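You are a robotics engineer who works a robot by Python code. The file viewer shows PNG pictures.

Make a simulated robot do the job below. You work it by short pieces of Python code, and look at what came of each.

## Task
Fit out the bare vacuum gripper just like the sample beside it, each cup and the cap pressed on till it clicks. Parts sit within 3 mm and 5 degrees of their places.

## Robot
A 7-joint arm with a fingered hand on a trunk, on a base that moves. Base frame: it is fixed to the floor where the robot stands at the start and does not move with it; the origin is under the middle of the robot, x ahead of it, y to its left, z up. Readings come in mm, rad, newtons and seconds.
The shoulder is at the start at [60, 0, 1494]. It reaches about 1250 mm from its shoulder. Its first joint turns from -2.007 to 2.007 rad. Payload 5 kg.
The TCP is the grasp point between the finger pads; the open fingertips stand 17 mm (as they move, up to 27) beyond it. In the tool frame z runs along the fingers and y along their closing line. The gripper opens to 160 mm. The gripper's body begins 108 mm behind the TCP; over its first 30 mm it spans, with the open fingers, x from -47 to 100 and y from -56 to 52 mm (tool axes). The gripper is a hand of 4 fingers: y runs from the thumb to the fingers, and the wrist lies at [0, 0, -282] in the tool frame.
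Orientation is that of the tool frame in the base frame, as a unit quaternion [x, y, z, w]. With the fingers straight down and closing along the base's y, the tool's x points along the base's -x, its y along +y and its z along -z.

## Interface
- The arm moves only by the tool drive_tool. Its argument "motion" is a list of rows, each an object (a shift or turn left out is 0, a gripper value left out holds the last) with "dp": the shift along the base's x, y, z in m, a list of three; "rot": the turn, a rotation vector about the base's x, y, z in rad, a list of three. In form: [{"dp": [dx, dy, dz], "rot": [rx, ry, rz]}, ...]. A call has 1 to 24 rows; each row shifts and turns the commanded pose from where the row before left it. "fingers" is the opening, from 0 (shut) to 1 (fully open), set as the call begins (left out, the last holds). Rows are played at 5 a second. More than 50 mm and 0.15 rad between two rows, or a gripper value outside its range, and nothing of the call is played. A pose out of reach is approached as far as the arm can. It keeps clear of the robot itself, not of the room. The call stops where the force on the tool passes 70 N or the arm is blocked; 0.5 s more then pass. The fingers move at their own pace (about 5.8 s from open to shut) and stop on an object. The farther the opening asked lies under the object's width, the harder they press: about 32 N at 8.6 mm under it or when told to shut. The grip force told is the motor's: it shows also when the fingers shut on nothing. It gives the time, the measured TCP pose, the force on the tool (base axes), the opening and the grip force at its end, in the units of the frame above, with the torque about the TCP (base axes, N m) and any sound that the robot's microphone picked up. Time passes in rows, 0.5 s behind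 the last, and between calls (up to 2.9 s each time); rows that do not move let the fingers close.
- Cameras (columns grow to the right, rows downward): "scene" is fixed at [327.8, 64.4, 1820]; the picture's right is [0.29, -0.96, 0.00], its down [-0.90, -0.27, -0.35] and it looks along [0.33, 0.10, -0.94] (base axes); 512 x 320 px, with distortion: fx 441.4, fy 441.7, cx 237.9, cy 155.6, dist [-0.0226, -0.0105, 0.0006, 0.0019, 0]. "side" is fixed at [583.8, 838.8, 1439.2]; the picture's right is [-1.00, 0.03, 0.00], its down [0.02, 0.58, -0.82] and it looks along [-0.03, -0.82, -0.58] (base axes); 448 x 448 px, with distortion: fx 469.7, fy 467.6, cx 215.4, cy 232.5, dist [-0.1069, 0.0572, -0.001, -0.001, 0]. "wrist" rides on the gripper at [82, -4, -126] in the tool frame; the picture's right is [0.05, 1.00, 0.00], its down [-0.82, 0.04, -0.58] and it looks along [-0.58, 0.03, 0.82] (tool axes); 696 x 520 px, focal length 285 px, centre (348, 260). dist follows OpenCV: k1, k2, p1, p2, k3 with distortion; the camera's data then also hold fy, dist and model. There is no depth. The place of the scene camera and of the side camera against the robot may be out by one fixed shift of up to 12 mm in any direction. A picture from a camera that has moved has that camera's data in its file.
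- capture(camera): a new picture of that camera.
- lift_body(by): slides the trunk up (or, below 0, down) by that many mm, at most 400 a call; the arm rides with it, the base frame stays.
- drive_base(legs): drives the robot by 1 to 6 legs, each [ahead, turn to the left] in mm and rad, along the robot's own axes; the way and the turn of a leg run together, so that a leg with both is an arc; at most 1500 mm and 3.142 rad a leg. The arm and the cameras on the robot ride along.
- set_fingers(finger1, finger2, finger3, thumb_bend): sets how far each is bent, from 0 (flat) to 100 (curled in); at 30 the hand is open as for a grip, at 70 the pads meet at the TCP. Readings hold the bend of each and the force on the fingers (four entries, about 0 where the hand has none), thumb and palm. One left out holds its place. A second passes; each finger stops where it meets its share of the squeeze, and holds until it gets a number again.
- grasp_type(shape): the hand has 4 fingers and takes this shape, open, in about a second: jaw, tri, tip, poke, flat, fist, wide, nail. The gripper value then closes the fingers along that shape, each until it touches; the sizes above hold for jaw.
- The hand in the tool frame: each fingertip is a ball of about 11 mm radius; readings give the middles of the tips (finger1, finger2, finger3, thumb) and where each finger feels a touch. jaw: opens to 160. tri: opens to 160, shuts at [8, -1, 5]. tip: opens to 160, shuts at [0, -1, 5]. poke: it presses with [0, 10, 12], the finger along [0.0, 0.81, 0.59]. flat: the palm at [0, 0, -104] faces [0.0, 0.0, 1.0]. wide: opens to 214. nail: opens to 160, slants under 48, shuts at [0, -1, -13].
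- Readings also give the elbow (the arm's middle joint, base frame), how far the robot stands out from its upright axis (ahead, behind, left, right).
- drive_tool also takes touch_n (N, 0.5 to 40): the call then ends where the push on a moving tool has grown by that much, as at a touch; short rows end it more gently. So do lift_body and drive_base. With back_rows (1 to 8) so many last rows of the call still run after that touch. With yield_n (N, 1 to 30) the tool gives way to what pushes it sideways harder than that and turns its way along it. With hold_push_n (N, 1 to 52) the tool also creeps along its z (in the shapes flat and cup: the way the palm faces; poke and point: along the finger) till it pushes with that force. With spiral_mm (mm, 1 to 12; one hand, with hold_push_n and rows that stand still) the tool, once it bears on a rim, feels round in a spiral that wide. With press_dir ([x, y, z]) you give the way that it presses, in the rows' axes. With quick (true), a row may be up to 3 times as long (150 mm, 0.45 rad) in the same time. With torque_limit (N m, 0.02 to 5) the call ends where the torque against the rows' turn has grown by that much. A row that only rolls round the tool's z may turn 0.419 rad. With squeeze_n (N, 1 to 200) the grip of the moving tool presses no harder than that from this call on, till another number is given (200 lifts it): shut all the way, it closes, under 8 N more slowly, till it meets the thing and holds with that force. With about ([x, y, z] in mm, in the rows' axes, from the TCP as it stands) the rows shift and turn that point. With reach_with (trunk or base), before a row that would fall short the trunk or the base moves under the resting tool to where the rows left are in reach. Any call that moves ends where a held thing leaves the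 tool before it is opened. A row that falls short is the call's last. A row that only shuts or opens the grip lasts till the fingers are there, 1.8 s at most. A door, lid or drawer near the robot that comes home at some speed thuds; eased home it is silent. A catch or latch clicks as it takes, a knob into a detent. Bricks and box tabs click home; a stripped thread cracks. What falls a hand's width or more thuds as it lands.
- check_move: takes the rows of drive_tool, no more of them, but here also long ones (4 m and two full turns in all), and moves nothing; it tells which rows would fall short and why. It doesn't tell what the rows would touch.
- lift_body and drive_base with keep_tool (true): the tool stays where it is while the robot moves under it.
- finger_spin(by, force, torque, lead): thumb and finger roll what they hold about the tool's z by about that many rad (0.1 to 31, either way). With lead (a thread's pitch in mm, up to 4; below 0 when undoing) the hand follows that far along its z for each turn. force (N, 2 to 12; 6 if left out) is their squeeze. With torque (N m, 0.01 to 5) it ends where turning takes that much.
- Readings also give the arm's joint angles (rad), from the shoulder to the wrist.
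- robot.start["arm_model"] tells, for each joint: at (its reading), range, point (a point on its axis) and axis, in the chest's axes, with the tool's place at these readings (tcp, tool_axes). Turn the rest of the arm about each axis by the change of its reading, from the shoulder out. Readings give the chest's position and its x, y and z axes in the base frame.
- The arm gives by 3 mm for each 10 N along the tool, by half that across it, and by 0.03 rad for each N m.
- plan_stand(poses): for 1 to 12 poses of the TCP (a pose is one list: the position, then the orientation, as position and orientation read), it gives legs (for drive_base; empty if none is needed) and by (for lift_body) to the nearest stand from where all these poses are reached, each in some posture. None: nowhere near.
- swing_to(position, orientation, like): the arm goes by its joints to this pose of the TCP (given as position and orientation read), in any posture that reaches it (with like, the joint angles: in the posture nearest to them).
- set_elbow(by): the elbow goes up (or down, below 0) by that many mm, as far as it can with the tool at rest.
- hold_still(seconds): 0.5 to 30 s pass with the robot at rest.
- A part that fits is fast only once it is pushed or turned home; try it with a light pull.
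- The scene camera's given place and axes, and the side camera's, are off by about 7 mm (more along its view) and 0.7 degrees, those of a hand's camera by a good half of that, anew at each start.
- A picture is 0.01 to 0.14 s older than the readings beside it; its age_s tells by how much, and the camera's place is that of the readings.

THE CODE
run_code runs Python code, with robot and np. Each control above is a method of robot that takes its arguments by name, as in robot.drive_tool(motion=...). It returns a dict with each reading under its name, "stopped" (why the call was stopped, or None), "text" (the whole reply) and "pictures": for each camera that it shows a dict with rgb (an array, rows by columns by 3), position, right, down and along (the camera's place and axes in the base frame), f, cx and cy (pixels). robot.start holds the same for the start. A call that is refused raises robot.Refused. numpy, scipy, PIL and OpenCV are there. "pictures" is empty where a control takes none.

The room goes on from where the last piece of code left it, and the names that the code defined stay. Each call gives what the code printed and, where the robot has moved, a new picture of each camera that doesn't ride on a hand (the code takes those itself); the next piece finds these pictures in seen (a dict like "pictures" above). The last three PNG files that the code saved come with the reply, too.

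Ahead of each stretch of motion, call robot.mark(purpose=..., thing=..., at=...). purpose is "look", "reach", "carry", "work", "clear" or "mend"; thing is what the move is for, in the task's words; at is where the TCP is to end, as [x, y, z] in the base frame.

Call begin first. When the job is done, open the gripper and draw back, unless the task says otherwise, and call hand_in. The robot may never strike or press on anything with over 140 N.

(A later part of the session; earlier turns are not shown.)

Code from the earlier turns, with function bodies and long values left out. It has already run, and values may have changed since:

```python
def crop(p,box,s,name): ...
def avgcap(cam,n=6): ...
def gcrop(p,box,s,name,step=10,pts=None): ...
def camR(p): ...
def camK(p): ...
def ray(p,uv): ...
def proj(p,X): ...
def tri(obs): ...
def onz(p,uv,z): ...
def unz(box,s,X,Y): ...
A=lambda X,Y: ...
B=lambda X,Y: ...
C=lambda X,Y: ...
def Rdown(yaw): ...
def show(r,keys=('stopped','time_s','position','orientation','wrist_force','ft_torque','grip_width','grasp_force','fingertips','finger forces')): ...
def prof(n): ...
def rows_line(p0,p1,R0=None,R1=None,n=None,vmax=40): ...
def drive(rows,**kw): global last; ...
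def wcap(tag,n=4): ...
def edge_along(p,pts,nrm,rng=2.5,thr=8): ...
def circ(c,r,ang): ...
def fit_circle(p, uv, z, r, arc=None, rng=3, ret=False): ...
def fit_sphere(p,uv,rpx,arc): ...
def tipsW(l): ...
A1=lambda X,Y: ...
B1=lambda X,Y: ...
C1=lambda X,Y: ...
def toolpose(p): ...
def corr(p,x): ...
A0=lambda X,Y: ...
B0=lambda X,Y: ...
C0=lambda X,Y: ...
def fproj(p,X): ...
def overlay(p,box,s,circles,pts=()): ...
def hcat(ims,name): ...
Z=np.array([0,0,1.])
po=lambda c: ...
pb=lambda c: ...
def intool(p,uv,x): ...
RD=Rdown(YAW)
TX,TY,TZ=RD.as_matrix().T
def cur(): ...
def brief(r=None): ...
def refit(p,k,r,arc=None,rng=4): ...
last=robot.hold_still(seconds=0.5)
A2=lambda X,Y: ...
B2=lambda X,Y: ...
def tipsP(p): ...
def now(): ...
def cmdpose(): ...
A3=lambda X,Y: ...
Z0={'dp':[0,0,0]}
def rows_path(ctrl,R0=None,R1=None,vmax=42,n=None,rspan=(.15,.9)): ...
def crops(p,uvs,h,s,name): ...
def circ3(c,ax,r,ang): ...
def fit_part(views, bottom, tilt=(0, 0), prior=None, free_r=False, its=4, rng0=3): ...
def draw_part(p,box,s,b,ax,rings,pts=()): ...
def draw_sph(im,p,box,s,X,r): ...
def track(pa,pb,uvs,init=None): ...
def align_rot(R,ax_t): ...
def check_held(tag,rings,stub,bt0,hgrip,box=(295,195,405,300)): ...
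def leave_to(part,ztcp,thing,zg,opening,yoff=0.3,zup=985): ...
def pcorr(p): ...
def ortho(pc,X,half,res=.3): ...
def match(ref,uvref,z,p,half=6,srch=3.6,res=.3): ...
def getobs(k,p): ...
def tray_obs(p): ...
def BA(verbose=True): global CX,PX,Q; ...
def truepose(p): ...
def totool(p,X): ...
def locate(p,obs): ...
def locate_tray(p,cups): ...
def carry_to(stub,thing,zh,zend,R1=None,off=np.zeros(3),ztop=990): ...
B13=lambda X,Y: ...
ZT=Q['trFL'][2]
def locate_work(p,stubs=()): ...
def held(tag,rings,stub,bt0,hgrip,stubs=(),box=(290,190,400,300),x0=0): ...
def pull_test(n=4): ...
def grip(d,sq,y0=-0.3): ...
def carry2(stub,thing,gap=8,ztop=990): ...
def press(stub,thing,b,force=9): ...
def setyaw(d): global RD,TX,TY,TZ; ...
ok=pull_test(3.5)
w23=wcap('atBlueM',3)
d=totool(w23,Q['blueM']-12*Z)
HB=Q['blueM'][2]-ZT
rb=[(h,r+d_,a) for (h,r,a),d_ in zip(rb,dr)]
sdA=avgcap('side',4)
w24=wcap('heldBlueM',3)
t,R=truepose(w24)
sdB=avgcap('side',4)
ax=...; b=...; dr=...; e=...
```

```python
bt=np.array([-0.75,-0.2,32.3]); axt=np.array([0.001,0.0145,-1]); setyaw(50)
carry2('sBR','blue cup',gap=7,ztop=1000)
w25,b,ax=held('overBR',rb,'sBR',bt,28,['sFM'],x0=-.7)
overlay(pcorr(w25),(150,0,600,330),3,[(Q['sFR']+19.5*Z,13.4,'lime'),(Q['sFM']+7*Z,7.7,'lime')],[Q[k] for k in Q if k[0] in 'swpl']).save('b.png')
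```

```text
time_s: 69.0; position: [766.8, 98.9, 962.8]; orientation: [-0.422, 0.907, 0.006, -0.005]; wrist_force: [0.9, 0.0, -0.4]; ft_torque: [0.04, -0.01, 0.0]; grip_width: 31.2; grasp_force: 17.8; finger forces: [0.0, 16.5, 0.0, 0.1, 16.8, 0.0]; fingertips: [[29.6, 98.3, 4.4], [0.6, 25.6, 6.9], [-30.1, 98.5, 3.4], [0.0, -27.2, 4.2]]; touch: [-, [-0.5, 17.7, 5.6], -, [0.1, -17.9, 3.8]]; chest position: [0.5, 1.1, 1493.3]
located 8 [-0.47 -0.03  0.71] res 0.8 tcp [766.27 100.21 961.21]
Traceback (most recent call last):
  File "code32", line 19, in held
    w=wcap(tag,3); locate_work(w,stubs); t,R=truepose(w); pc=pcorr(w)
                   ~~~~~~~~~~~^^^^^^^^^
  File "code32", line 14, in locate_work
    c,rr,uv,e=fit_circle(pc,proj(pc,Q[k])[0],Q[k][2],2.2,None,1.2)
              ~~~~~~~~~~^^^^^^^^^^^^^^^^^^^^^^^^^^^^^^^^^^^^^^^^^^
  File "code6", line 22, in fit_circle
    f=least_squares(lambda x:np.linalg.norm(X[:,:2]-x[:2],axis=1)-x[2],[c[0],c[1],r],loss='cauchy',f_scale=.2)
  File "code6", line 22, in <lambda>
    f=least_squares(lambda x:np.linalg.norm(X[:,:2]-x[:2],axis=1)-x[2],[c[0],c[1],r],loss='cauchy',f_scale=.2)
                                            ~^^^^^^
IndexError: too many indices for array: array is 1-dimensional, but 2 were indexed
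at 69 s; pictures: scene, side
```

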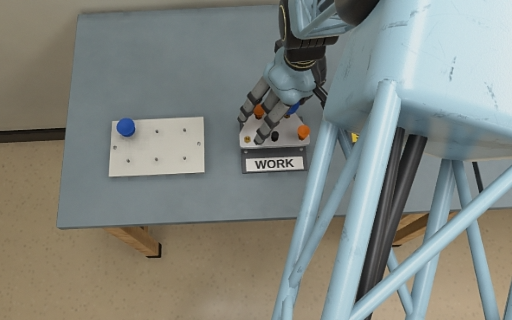

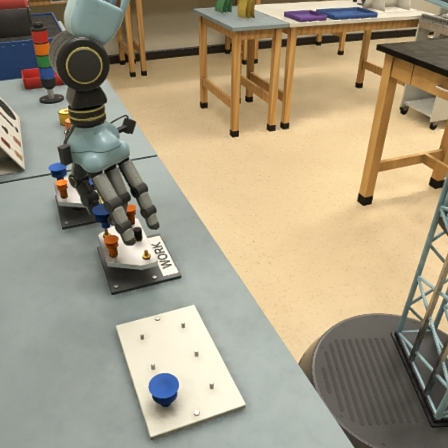

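```python
w25,b,ax=held('overBR',rb,'sBR',bt,28,x0=-.7)
overlay(pcorr(w25),(150,0,600,330),3,[(Q['sFR']+19.5*Z,13.4,'lime'),(Q['sFM']+7*Z,7.7,'lime')],[Q[k] for k in Q if k[0] in 'swpl']).save('b.png')
```

```text
located 8 [-0.47 -0.03  0.71] res 0.8 tcp [766.27 100.21 961.21]
plate feats 1
bottom in tool [-0.68  0.   32.24] axis in tool [-0.09  0.75] | off stub [-1.25 -0.36  5.45] (nominal [-1.05 -0.44  5.38] ) lean [0.2  0.09] fit 0.36 cmd [767.41 100.56 962.49]
at 69 s; pictures: scene, side, a.png, b.png
```

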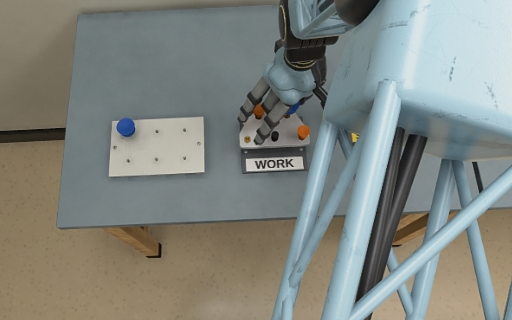

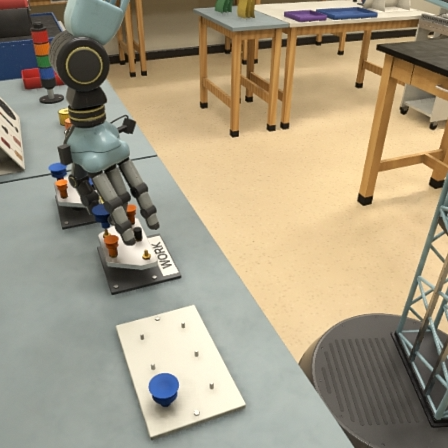

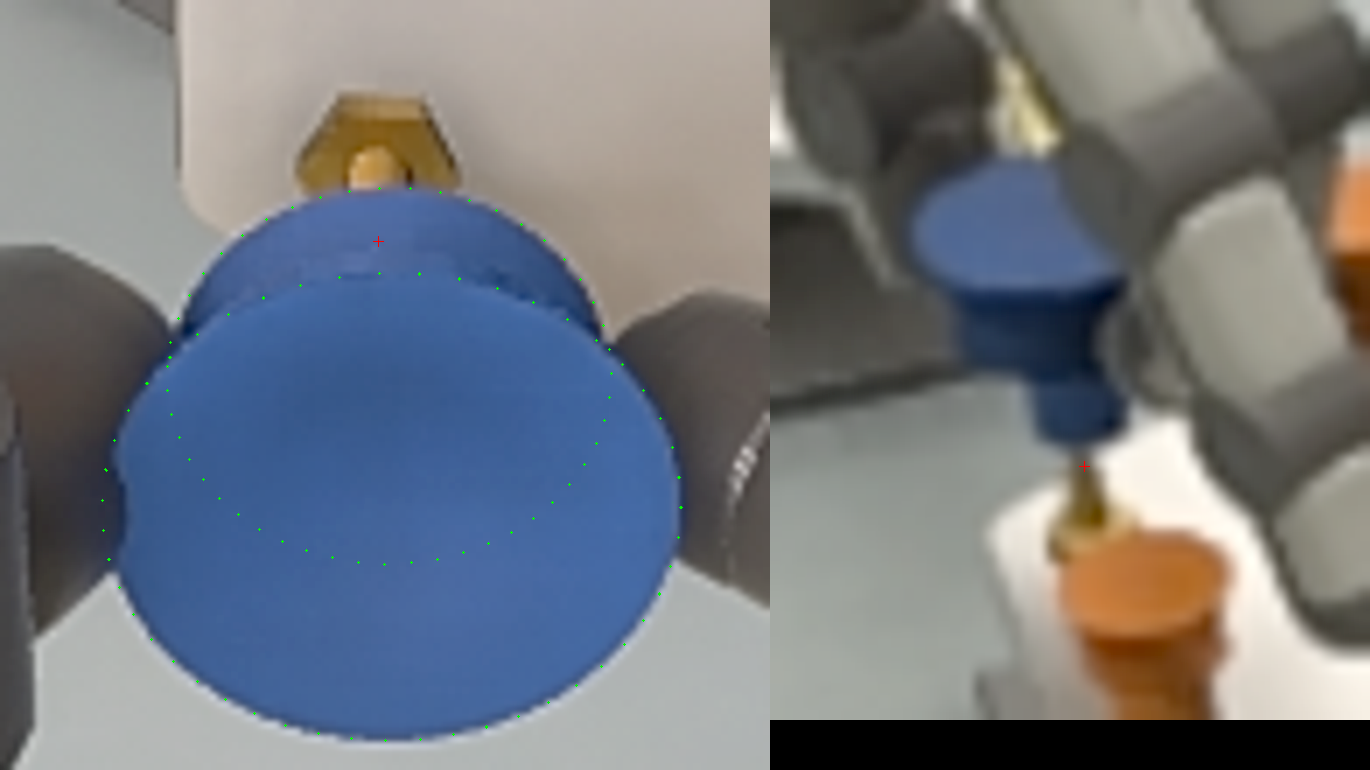

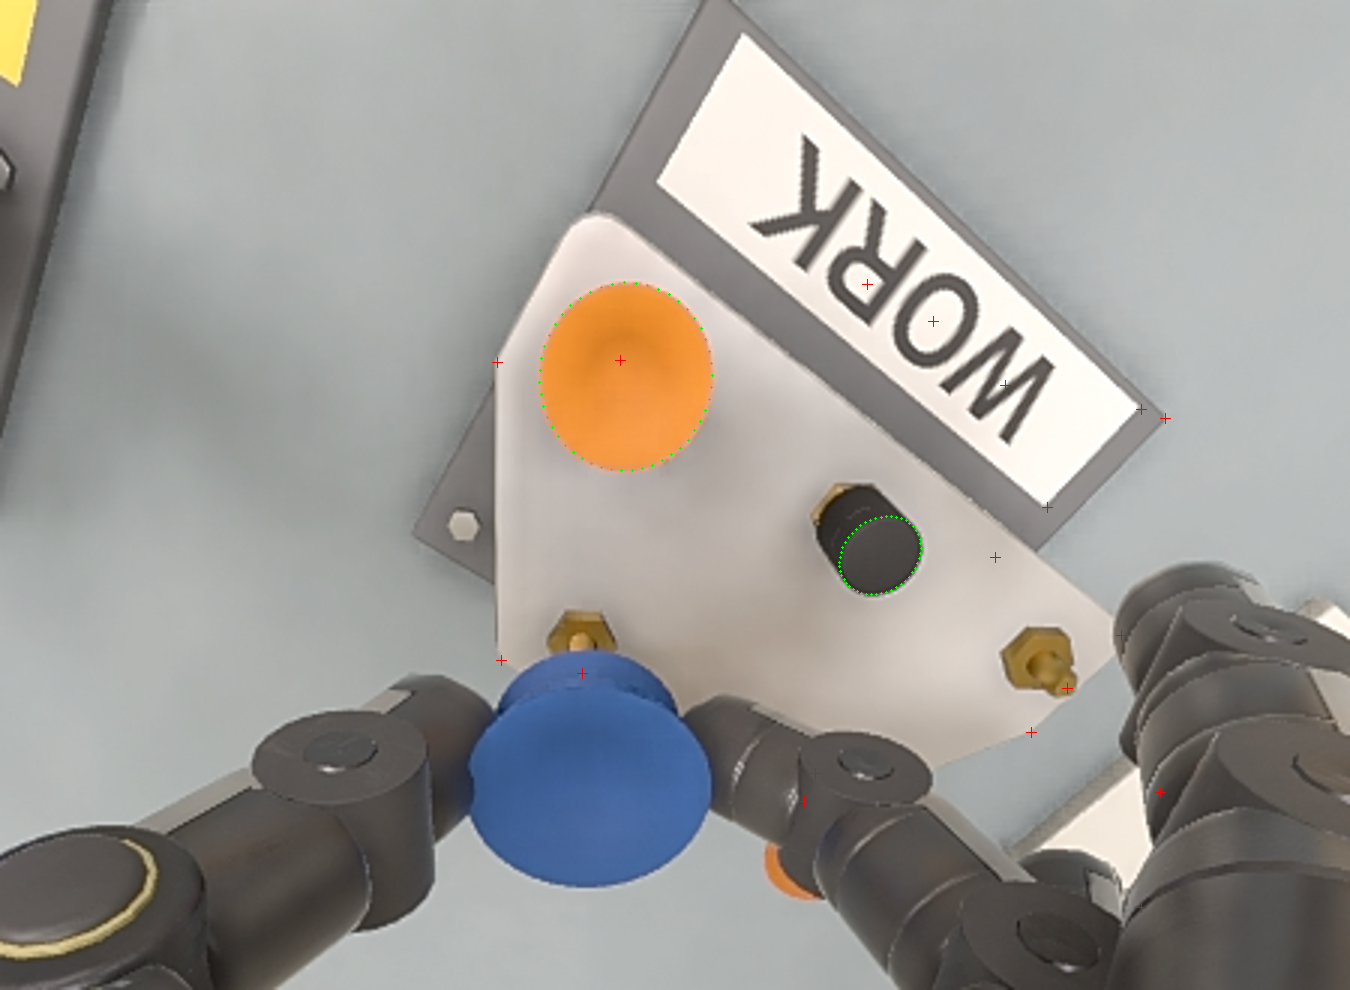

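```python
press('sBR','blue cup',Q['sBR']+np.array([-1.0,0.05,5.4]))
w26,b,ax=held('onBR',rb,'sBR',bt,28,x0=-.7)
```

```text
time_s: 72.0; position: [768.2, 100.2, 944.7]; orientation: [-0.422, 0.907, 0.007, -0.005]; wrist_force: [-1.5, -0.7, 2.6]; ft_torque: [-0.03, 0.0, 0.04]; grip_width: 31.2; grasp_force: 18.0; finger forces: [0.0, 18.1, 0.0, 0.1, 17.7, 0.1]; fingertips: [[29.6, 98.3, 4.4], [0.4, 26.1, 5.6], [-30.1, 98.5, 3.4], [0.1, -27.0, 2.3]]; touch: [-, [-1.4, 18.4, 5.5], -, [-0.1, -16.8, 4.2]]; chest position: [0.3, 1.1, 1493.3]; heard: snap; stopped in row 12: the force on the tool changed by as much as was asked; the commanded pose now lies on the row's line, as far along as the tool got
located 8 [-1.02 -1.23  0.03] res 1.2 tcp [767.79 100.6  942.44]
plate feats 1
bottom in tool [-0.8   0.38 32.12] axis in tool [0.13 0.76] | off stub [  0.05   0.36 -13.2 ] (nominal [  0.46  -0.05 -13.39] ) lean [ 0.08 -0.06] fit 0.34 cmd [768.27 100.43 943.35]
at 72 s; pictures: scene, side, a.png
```

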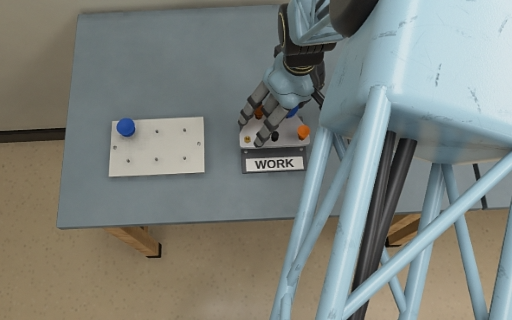

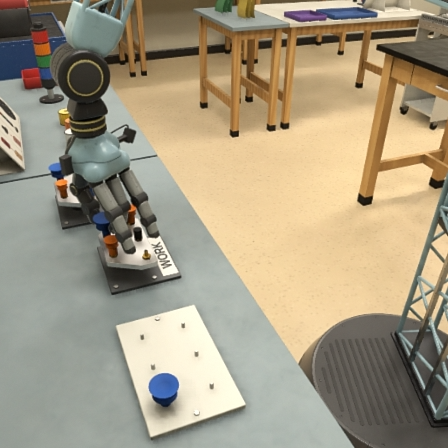

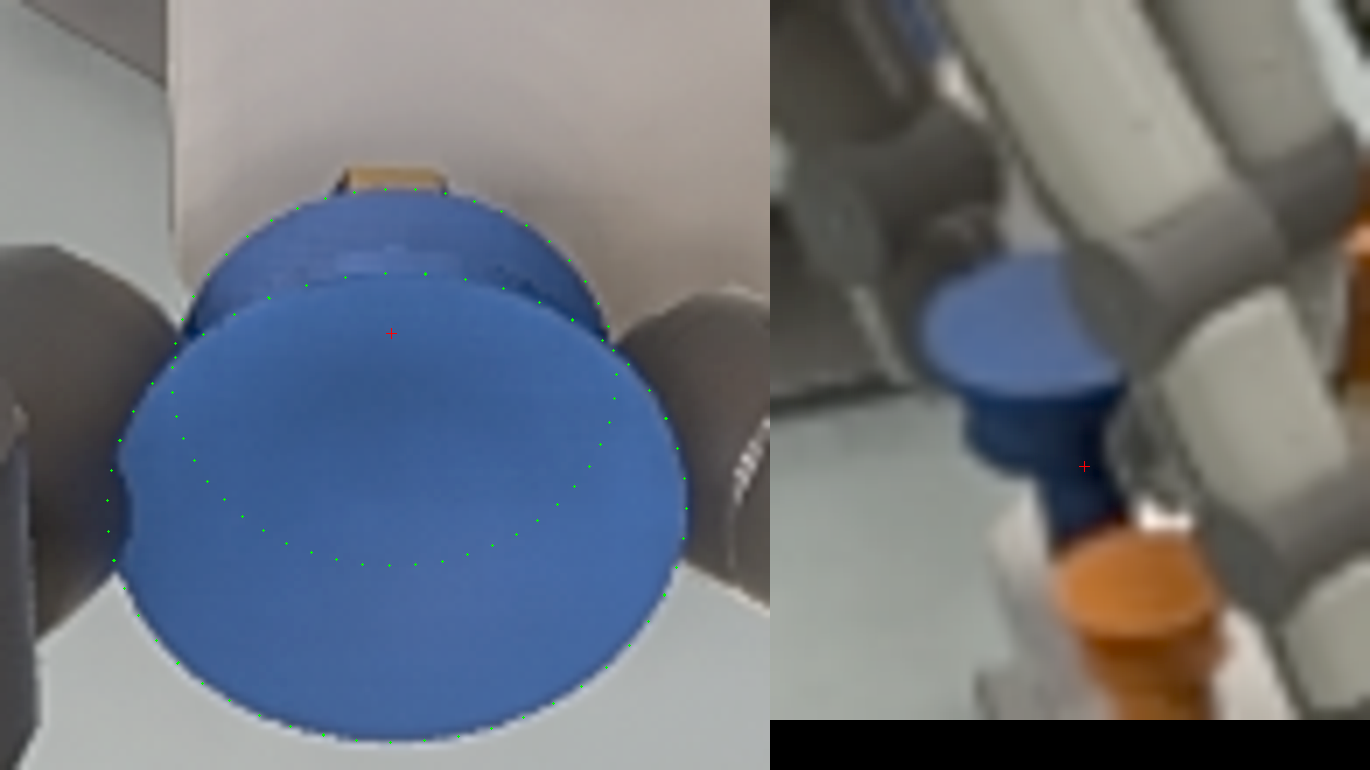

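```python
ok=pull_test(3.5); print(ok)
if ok:
    robot.mark(purpose='clear',thing='blue cup',at=[768,100,985])
    drive([Z0],fingers=50/160); brief(); assert last['grip_width']>47
    leave_to('blueL',925,'blue cup',892,50,yoff=-0.3,zup=1000)
    w27=wcap('overBlueL',3); locate_tray(w27,['blueL']); print(cmdpose())
    pc=pcorr(w27); c,rr,uv,e=fit_circle(pc,proj(pc,Q['blueL'])[0],Q['blueL'][2],21,[(-30,210)],4); print(c,Q['blueL'],rr,totool(w27,c))
    overlay(pc,(100,20,560,360),3,pb(Q['blueL']),[Q[k] for k in('pinFM','scrL','scrR','trFL','trBL','trBR','pinBR')]).save('a.png')
```

```text
time_s: 72.8; position: [767.8, 100.9, 944.3]; orientation: [-0.422, 0.907, 0.006, -0.005]; wrist_force: [-0.2, 0.3, -7.0]; ft_torque: [0.05, 0.03, 0.0]; grip_width: 30.7; grasp_force: 18.1; finger forces: [0.0, 15.6, 0.0, 0.1, 15.9, 0.0]; fingertips: [[29.6, 98.3, 4.4], [0.4, 26.1, 5.6], [-30.1, 98.5, 3.4], [0.7, -27.4, 3.7]]; touch: [-, [-0.5, 18.8, 6.3], -, [-0.1, -17.0, 4.1]]; chest position: [1.0, 1.2, 1493.2]
True
time_s: 75.4; position: [768.1, 101.0, 943.8]; orientation: [-0.422, 0.907, 0.007, -0.005]; wrist_force: [-0.9, -0.6, 0.9]; mean force: [-0.12, -0.25, 0.09]; ft_torque: [0.0, -0.02, 0.04]; grip_width: 50.0; grasp_force: 0.1; finger forces: [0.1, 0.1, 0.1, 0.0, 0.0, 0.0]; fingertips: [[29.9, 123.3, -14.7], [0.3, 35.6, 6.6], [-29.7, 123.2, -14.3], [0.4, -37.8, 3.7]]; chest position: [0.5, 1.2, 1493.3]
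time_s: 79.7; position: [641.6, 443.8, 925.5]; orientation: [-0.422, 0.907, -0.001, 0.003]; wrist_force: [-0.6, -0.3, 0.2]; ft_torque: [0.02, 0.02, -0.01]; grip_width: 50.0; grasp_force: 0.1; finger forces: [0.0, 0.1, 0.0, 0.0, 0.0, 0.1]; fingertips: [[29.9, 124.4, -14.5], [0.3, 35.6, 6.6], [-29.2, 124.8, -14.3], [0.4, -37.8, 3.7]]; chest position: [-0.5, 0.5, 1492.1]
located 3 [ 0.12 -0.77  0.52] res 1.2 tcp [640.8  444.18 924.66]
[641.24 445.25 925.64]
[640.53 445.68 899.29] [640.67 445.55 899.29] 21.025924809735805 [-0.84  1.31 25.37]
at 80 s; pictures: scene, side, a.png
```

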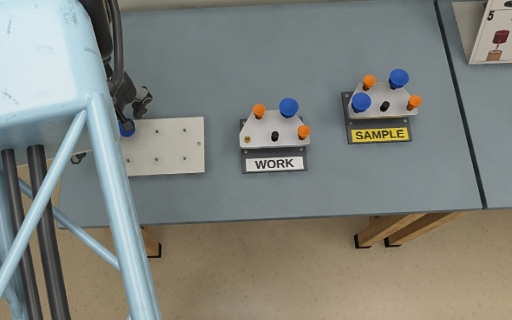

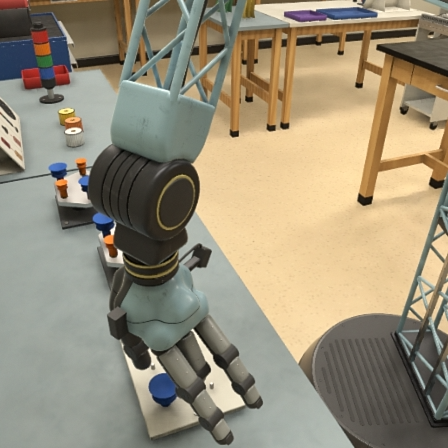

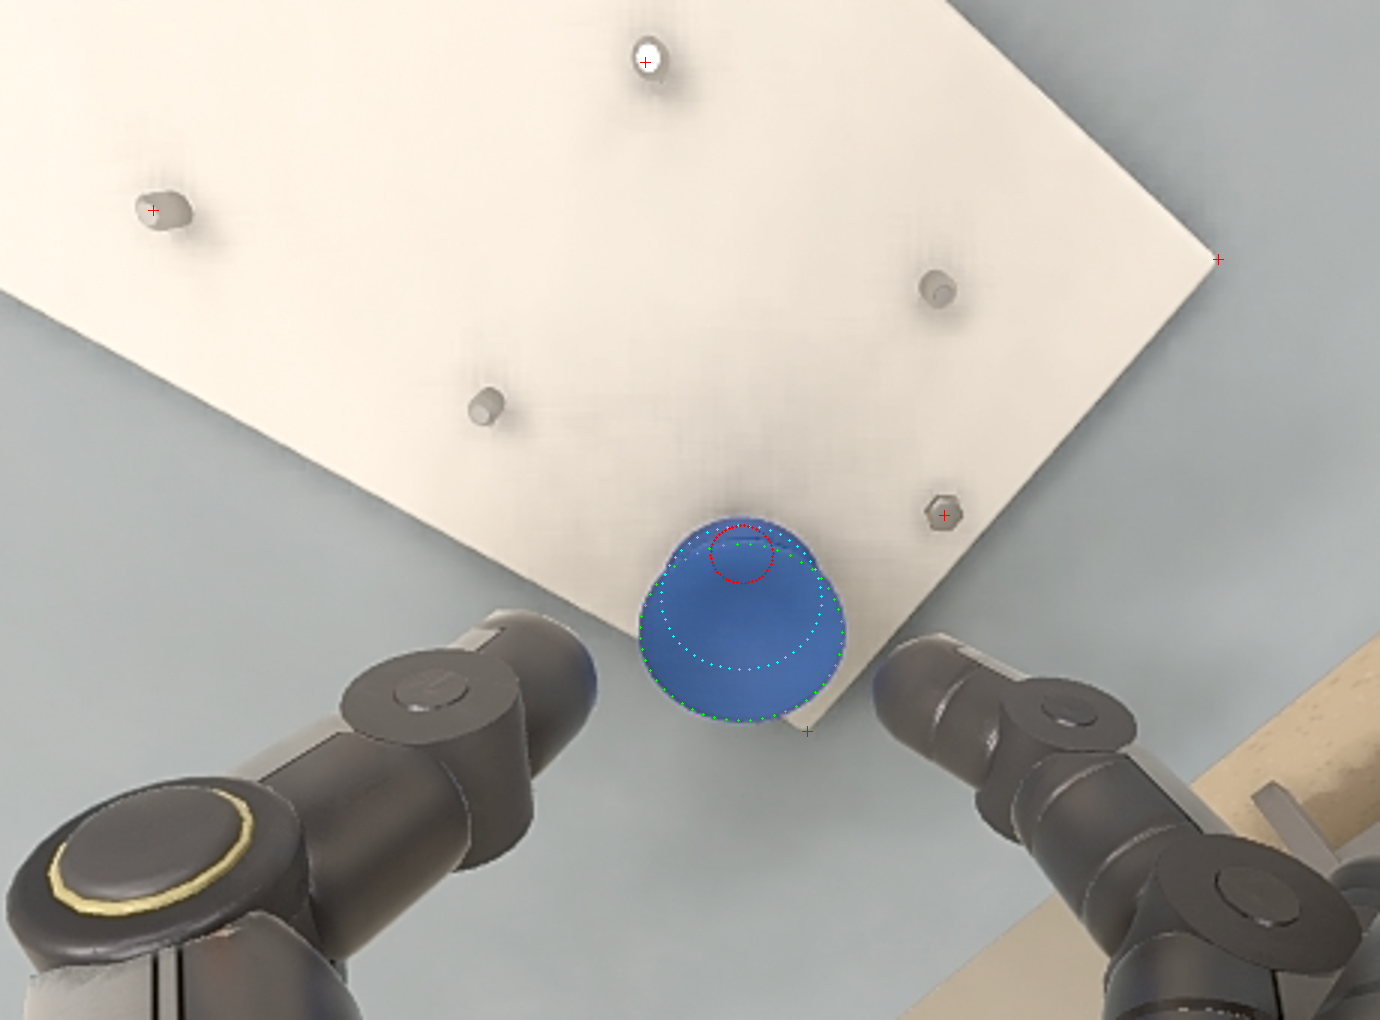

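```python
drive(rows_line([0,0,0],np.array([0,0,-32.7])-0.5*TX+0.7*TY,n=7),touch_n=5); brief()
w28=wcap('atBlueL',3); locate_tray(w28,['blueL'])
b,ax,dr,sd,e=fit_part([(pcorr(w28),rb,.3)],Q['blueL']-HB*Z,prior=lambda b,a:np.r_[(b[2]-ZT)/.001,a[:2]/1e-5],rng0=2); d=totool(w28,b+28*Z); print(b,d,e)
assert np.linalg.norm(d[:2])<2.5 and not last['stopped']
grip(d,18,y0=0)
w29=wcap('heldBlueL',3); t,R=truepose(w29)
b,ax,dr,sd,e=fit_part([(pcorr(w29),rb,.3)],t+R@bt); print(b,totool(w29,b),totool(w29,b+28*ax),np.degrees(R.T@ax),sd,e)
draw_part(pcorr(w29),(285,195,405,310),7,b,ax,rb).save('a.png')
```

```text
time_s: 81.7; position: [640.4, 446.5, 891.2]; orientation: [-0.422, 0.907, -0.002, 0.003]; wrist_force: [-0.7, 0.2, 0.3]; ft_torque: [-0.03, -0.04, 0.03]; grip_width: 50.0; grasp_force: 0.0; finger forces: [0.0, 0.0, 0.0, 0.0, 0.0, 0.0]; fingertips: [[29.9, 124.4, -14.5], [0.3, 35.6, 6.6], [-29.2, 124.8, -14.3], [0.4, -37.8, 3.7]]; chest position: [0.2, 0.5, 1493.8]
located 2 [-0.39 -0.12  0.22] res 0.2 tcp [641.06 446.13 891.16]
[640.59 445.44 858.85] [ 0.83 -0.06  4.32] 0.38736561509887546
time_s: 84.1; position: [640.6, 445.6, 893.4]; orientation: [-0.422, 0.907, -0.001, 0.003]; wrist_force: [-0.2, -0.5, -0.2]; mean force: [-0.09, -0.11, 0.15]; ft_torque: [0.04, 0.03, 0.01]; grip_width: 31.2; grasp_force: 17.7; finger forces: [0.1, 16.1, 0.1, 0.1, 16.1, 0.1]; fingertips: [[30.6, 97.9, 3.6], [0.3, 24.6, 6.2], [-30.1, 98.2, 4.3], [-0.5, -26.3, 2.2]]; touch: [-, [0.1, 16.3, 5.5], -, [0.4, -17.4, 3.5]]; chest position: [0.3, 0.3, 1493.8]
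[640.34 445.29 858.85] [-0.16 -0.06 31.76] [-0.17 -0.11  3.76] [ -0.02  -0.09 -57.3 ] [0.18 0.18 0.17 0.   0.  ] 0.35275552217989226
at 84 s; pictures: scene, side, a.png
```

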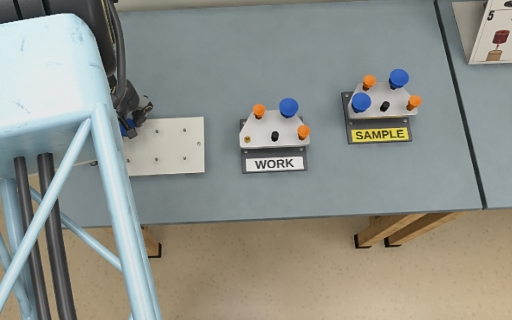

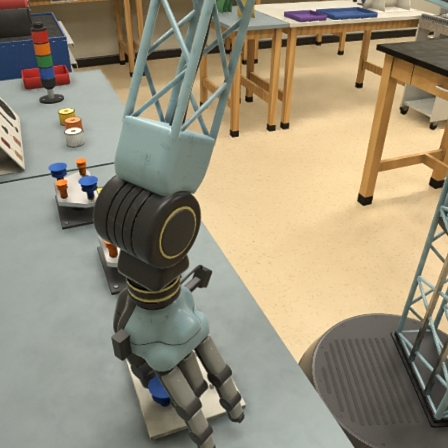

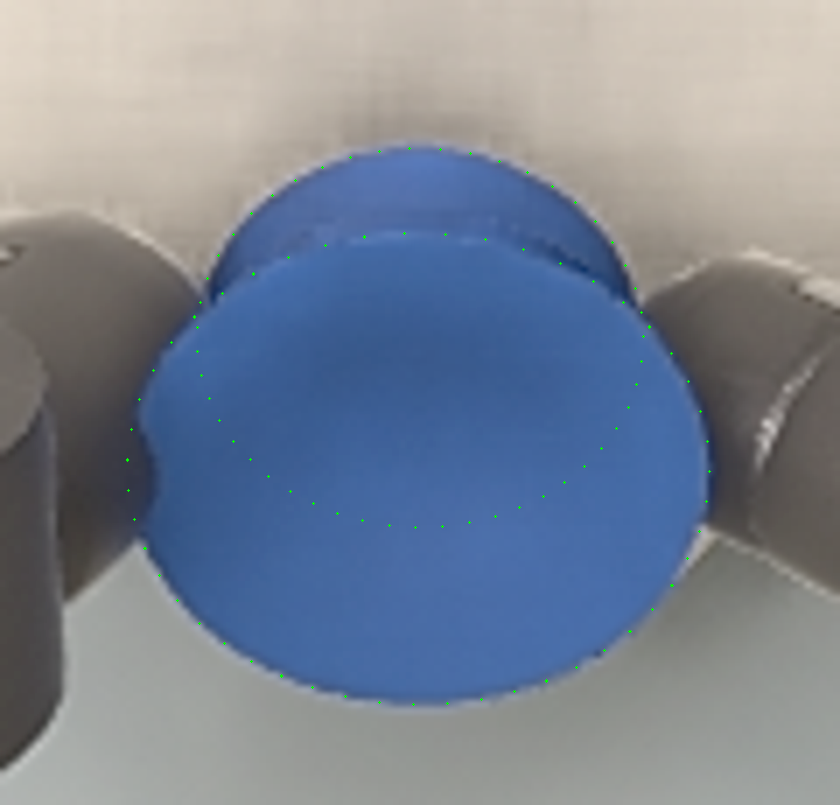

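```python
bt=np.array([-0.16,-0.06,31.8]); axt=np.array([0.0001,-0.001,-1])
carry2('sFL','blue cup',gap=7,ztop=990)
w30,b,ax=held('overFL',rb,'sFL',bt,28,x0=-.17)
```

```text
time_s: 87.9; position: [683.3, 171.1, 962.3]; orientation: [-0.421, 0.907, 0.001, -0.003]; wrist_force: [-0.2, 0.5, 0.0]; ft_torque: [0.02, 0.0, 0.01]; grip_width: 31.2; grasp_force: 18.3; finger forces: [0.0, 15.9, 0.1, 0.1, 15.9, 0.0]; fingertips: [[29.8, 94.0, 3.8], [0.3, 24.6, 6.2], [-29.6, 93.4, 5.5], [-0.5, -26.3, 2.2]]; touch: [-, [0.9, 16.9, 6.4], -, [-0.9, -18.2, 2.7]]; chest position: [-0.5, 1.3, 1494.3]
located 8 [ 0.15 -0.73  0.31] res 0.6 tcp [684.26 170.63 960.5 ]
plate feats 1
bottom in tool [ 0.07 -0.22 31.8 ] axis in tool [-0.47  0.12] | off stub [-0.59  0.87  5.19] (nominal [-0.56  1.15  5.19] ) lean [0.51 0.41] fit 0.34 cmd [683.99 169.79 962.47]
at 88 s; pictures: scene, side, a.png
```

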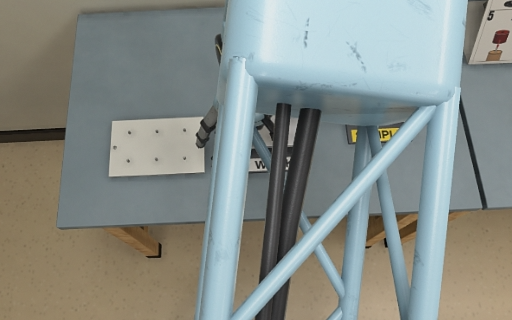

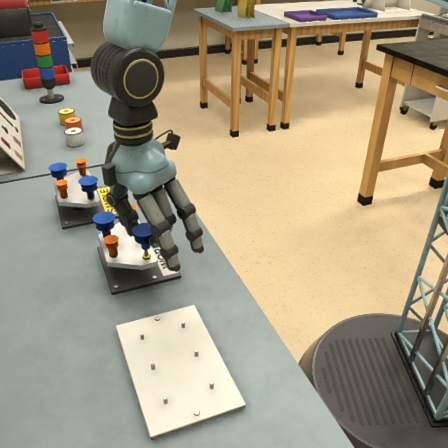

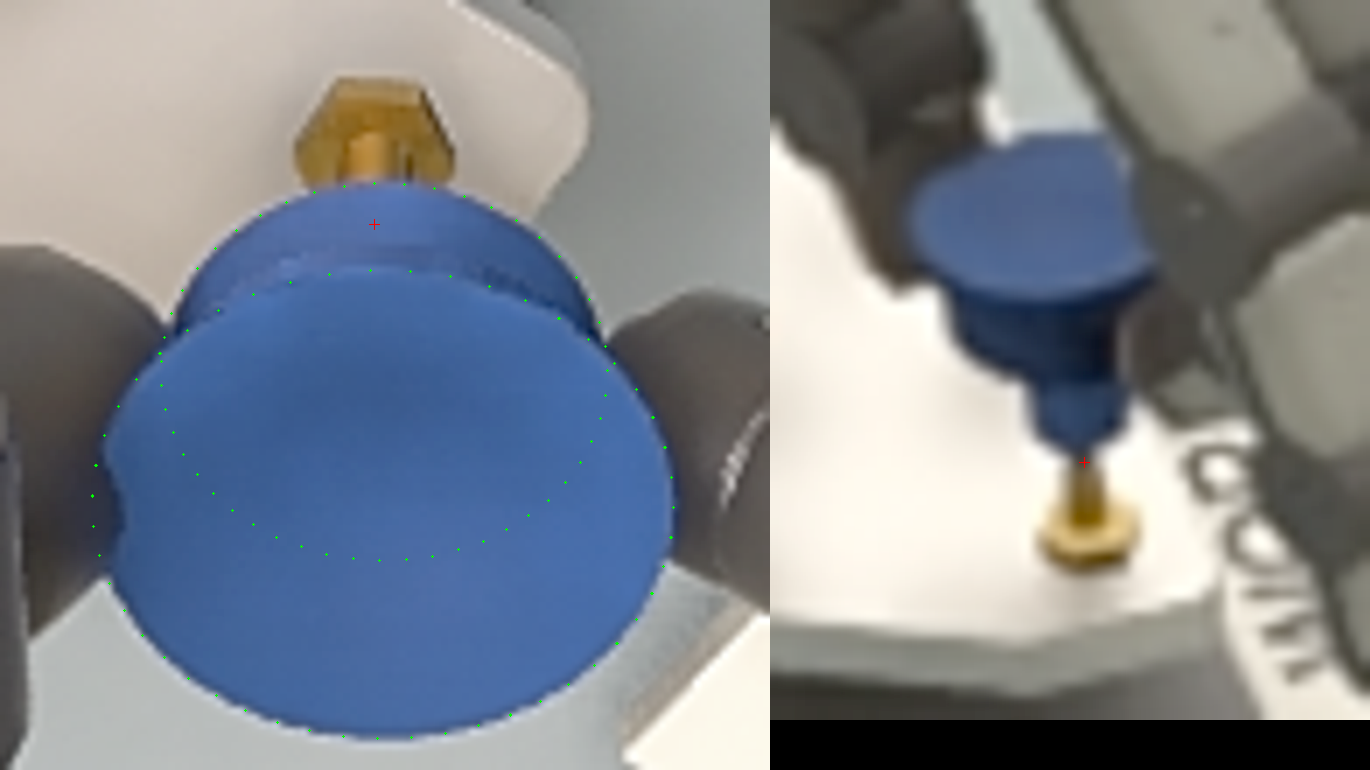

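```python
press('sFL','blue cup',Q['sFL']+np.array([-0.75,1.05,5.2]))
w31,b,ax=held('onFL',rb,'sFL',bt,28,x0=-.17)
```

```text
time_s: 91.1; position: [685.3, 169.0, 942.7]; orientation: [-0.421, 0.907, 0.001, -0.003]; wrist_force: [0.3, 0.3, 2.6]; ft_torque: [0.0, 0.03, 0.02]; grip_width: 31.9; grasp_force: 18.0; finger forces: [0.0, 17.6, 0.0, 0.0, 17.7, 0.1]; fingertips: [[29.8, 94.0, 3.8], [0.3, 24.6, 6.2], [-29.6, 93.4, 5.5], [-0.5, -26.3, 2.2]]; touch: [-, [0.3, 18.3, 6.4], -, [0.1, -18.1, 2.9]]; chest position: [-0.8, 1.2, 1494.2]; heard: snap; stopped in row 14: the force on the tool changed by as much as was asked; the commanded pose now lies on the row's line, as far along as the tool got
located 8 [ 0.14 -0.64  1.29] res 0.7 tcp [684.94 169.95 941.85]
plate feats 1
bottom in tool [-0.19 -0.15 31.42] axis in tool [0.09 0.44] | off stub [  0.28   0.38 -13.08] (nominal [  0.2    0.42 -13.46] ) lean [-0.23  0.28] fit 0.32 cmd [684.99 168.79 943.22]
at 91 s; pictures: scene, side, a.png
```

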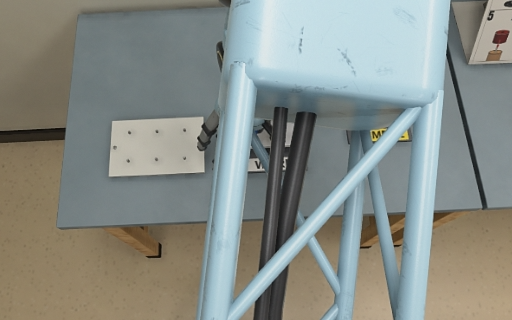

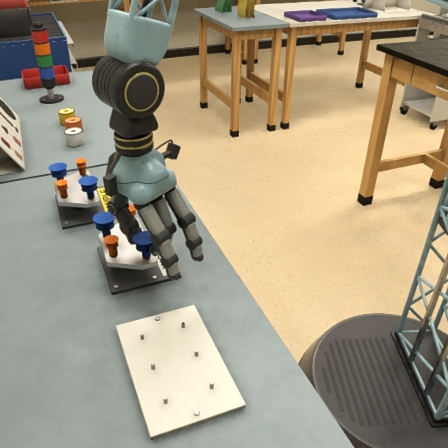

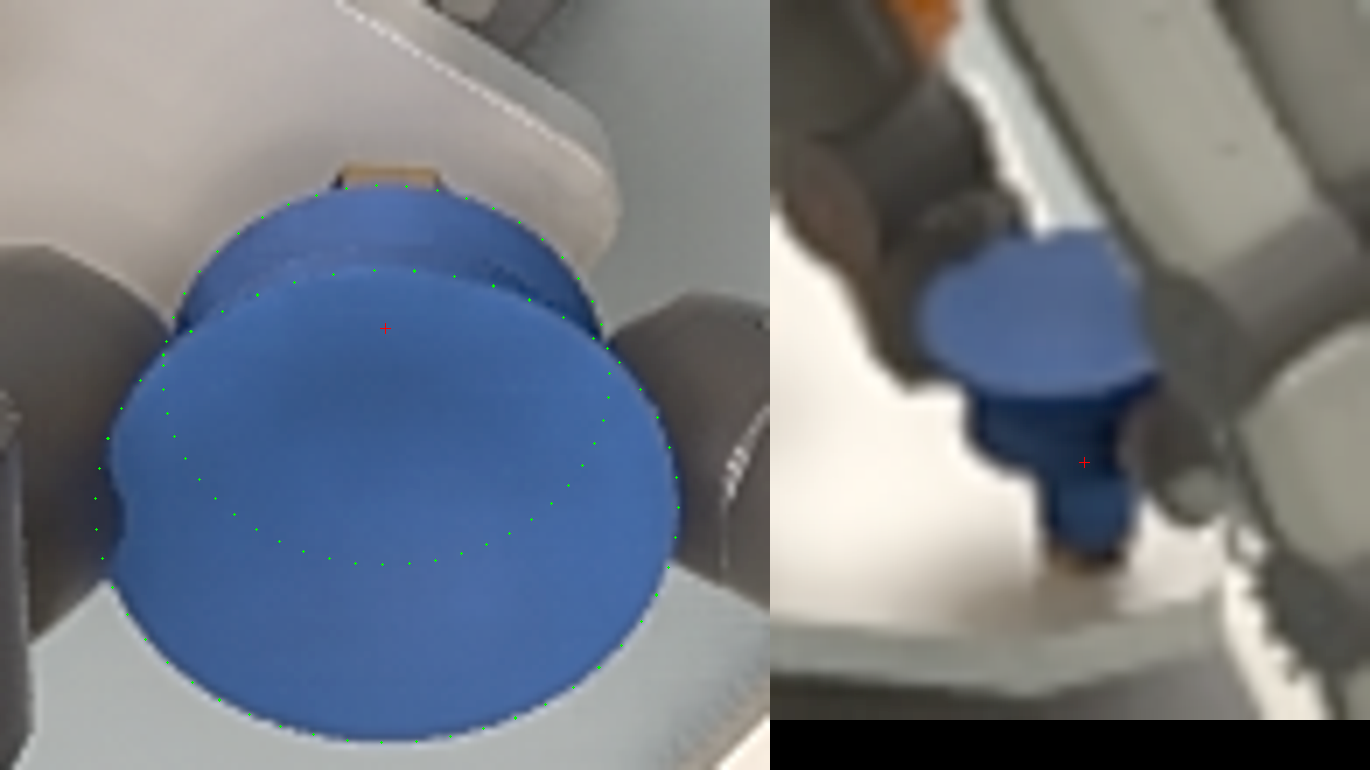

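```python
ok=pull_test(3.0); print(ok)
if ok:
    g=np.array([600,75,1085.])
    robot.mark(purpose='clear',thing='vacuum gripper',at=g.tolist())
    drive([Z0],fingers=50/160); brief(); assert last['grip_width']>47
    a=cmdpose(); drive(rows_path([a,a+[0,0,35],a+[0,0,100],g],vmax=36)); brief()
    w32=wcap('final',4); sdF=avgcap('side',4); scF=avgcap('scene',3)
    cc=[(Q['sFR']+19.5*Z,13.4,'lime'),(Q['sBL']+19.5*Z,13.4,'lime'),(Q['sFM']+7*Z,7.7,'lime'),(Q['sFL']+27.3*Z,21,'lime'),(Q['sBR']+27.3*Z,21,'lime')]
    cc+=[(Q['So1'],13.4,'red'),(Q['So2'],13.4,'red'),(Q['Sb1'],21,'red'),(Q['Sb2'],21,'red')]
    overlay(pcorr(w32),(200,150,480,360),5,cc).save('a.png')
    overlay(corr(sdF,CX[1]),(40,150,190,300),8,cc).save('b.png')
```

```text
time_s: 91.9; position: [685.9, 169.8, 944.1]; orientation: [-0.421, 0.907, 0.0, -0.003]; wrist_force: [0.9, 0.6, -8.3]; ft_torque: [0.03, 0.01, 0.02]; grip_width: 31.5; grasp_force: 17.9; finger forces: [0.0, 15.2, 0.0, 0.0, 15.8, 0.0]; fingertips: [[29.8, 94.0, 3.8], [0.3, 24.6, 6.2], [-29.6, 93.4, 5.5], [-0.5, -26.3, 2.2]]; touch: [-, [-0.3, 17.3, 5.0], -, [-0.3, -17.8, 2.7]]; chest position: [-0.1, 1.4, 1494.2]
True
time_s: 94.5; position: [686.1, 170.0, 943.6]; orientation: [-0.421, 0.907, 0.001, -0.003]; wrist_force: [-0.1, 0.8, -0.1]; mean force: [-0.55, -0.36, 0.12]; ft_torque: [0.01, 0.03, 0.0]; grip_width: 50.4; grasp_force: 0.1; finger forces: [0.1, 0.0, 0.1, 0.1, 0.1, 0.0]; fingertips: [[30.5, 125.4, -14.9], [-0.3, 35.2, 6.6], [-29.5, 124.0, -13.2], [-0.3, -37.9, 3.7]]; chest position: [-0.5, 1.3, 1494.3]
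time_s: 97.0; position: [600.5, 75.1, 1083.5]; orientation: [-0.421, 0.907, 0.0, -0.002]; wrist_force: [-0.2, -0.1, 0.0]; ft_torque: [0.02, 0.0, 0.01]; grip_width: 50.5; grasp_force: 0.1; finger forces: [0.0, 0.0, 0.0, 0.0, 0.1, 0.1]; fingertips: [[29.5, 124.4, -14.7], [-0.3, 35.2, 6.6], [-29.5, 124.2, -14.6], [-0.3, -37.9, 3.7]]; chest position: [-0.6, 1.4, 1494.3]
at 97 s; pictures: scene, side, a.png, b.png
```

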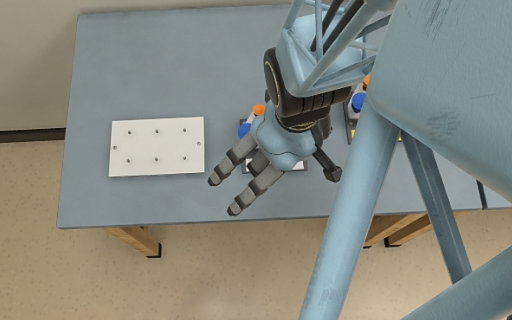

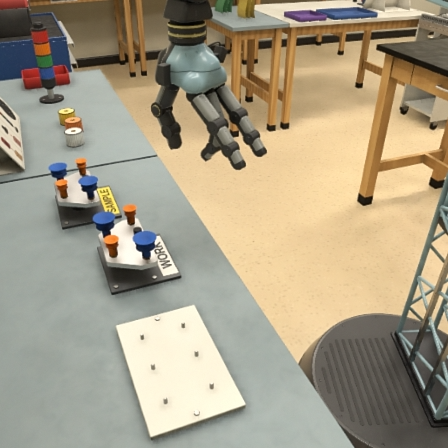

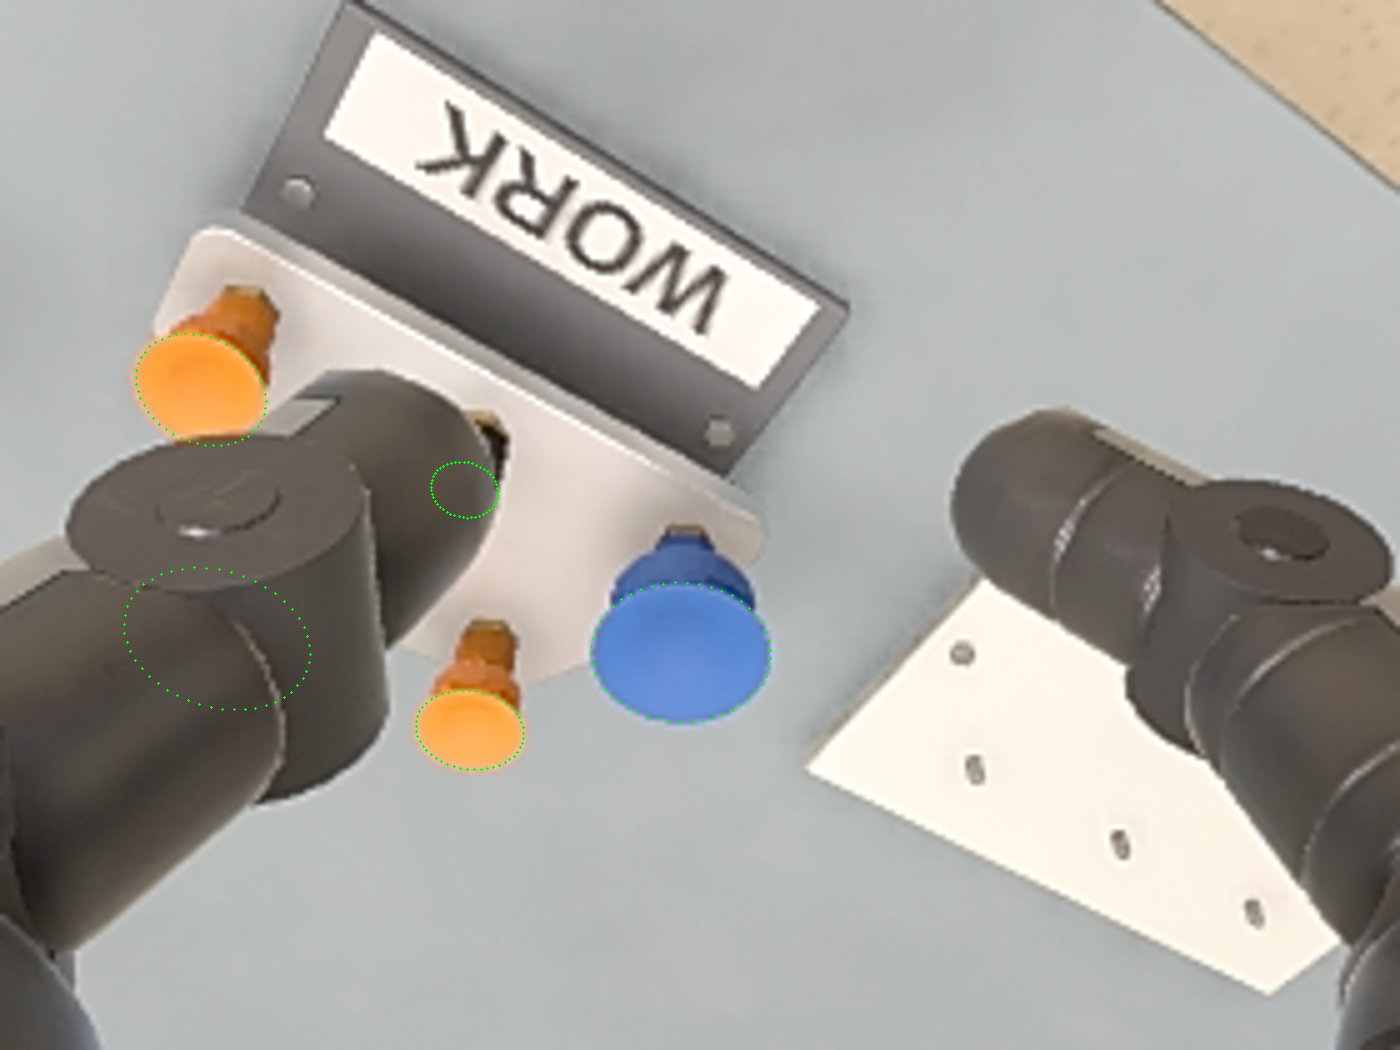

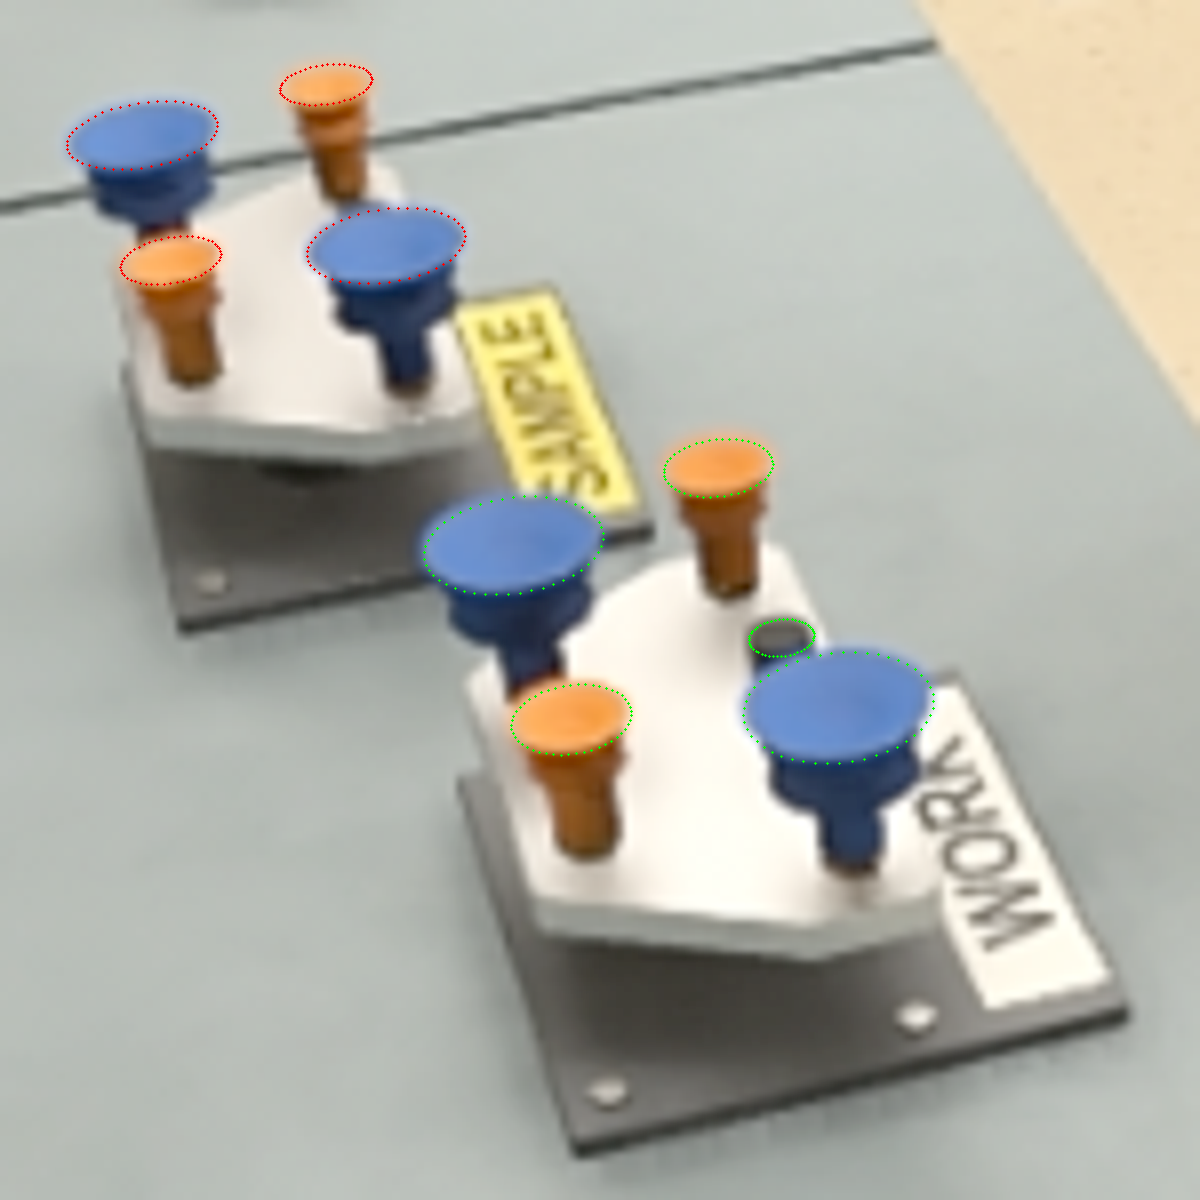

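Request:
hand_in()

```text
Handed in.
```

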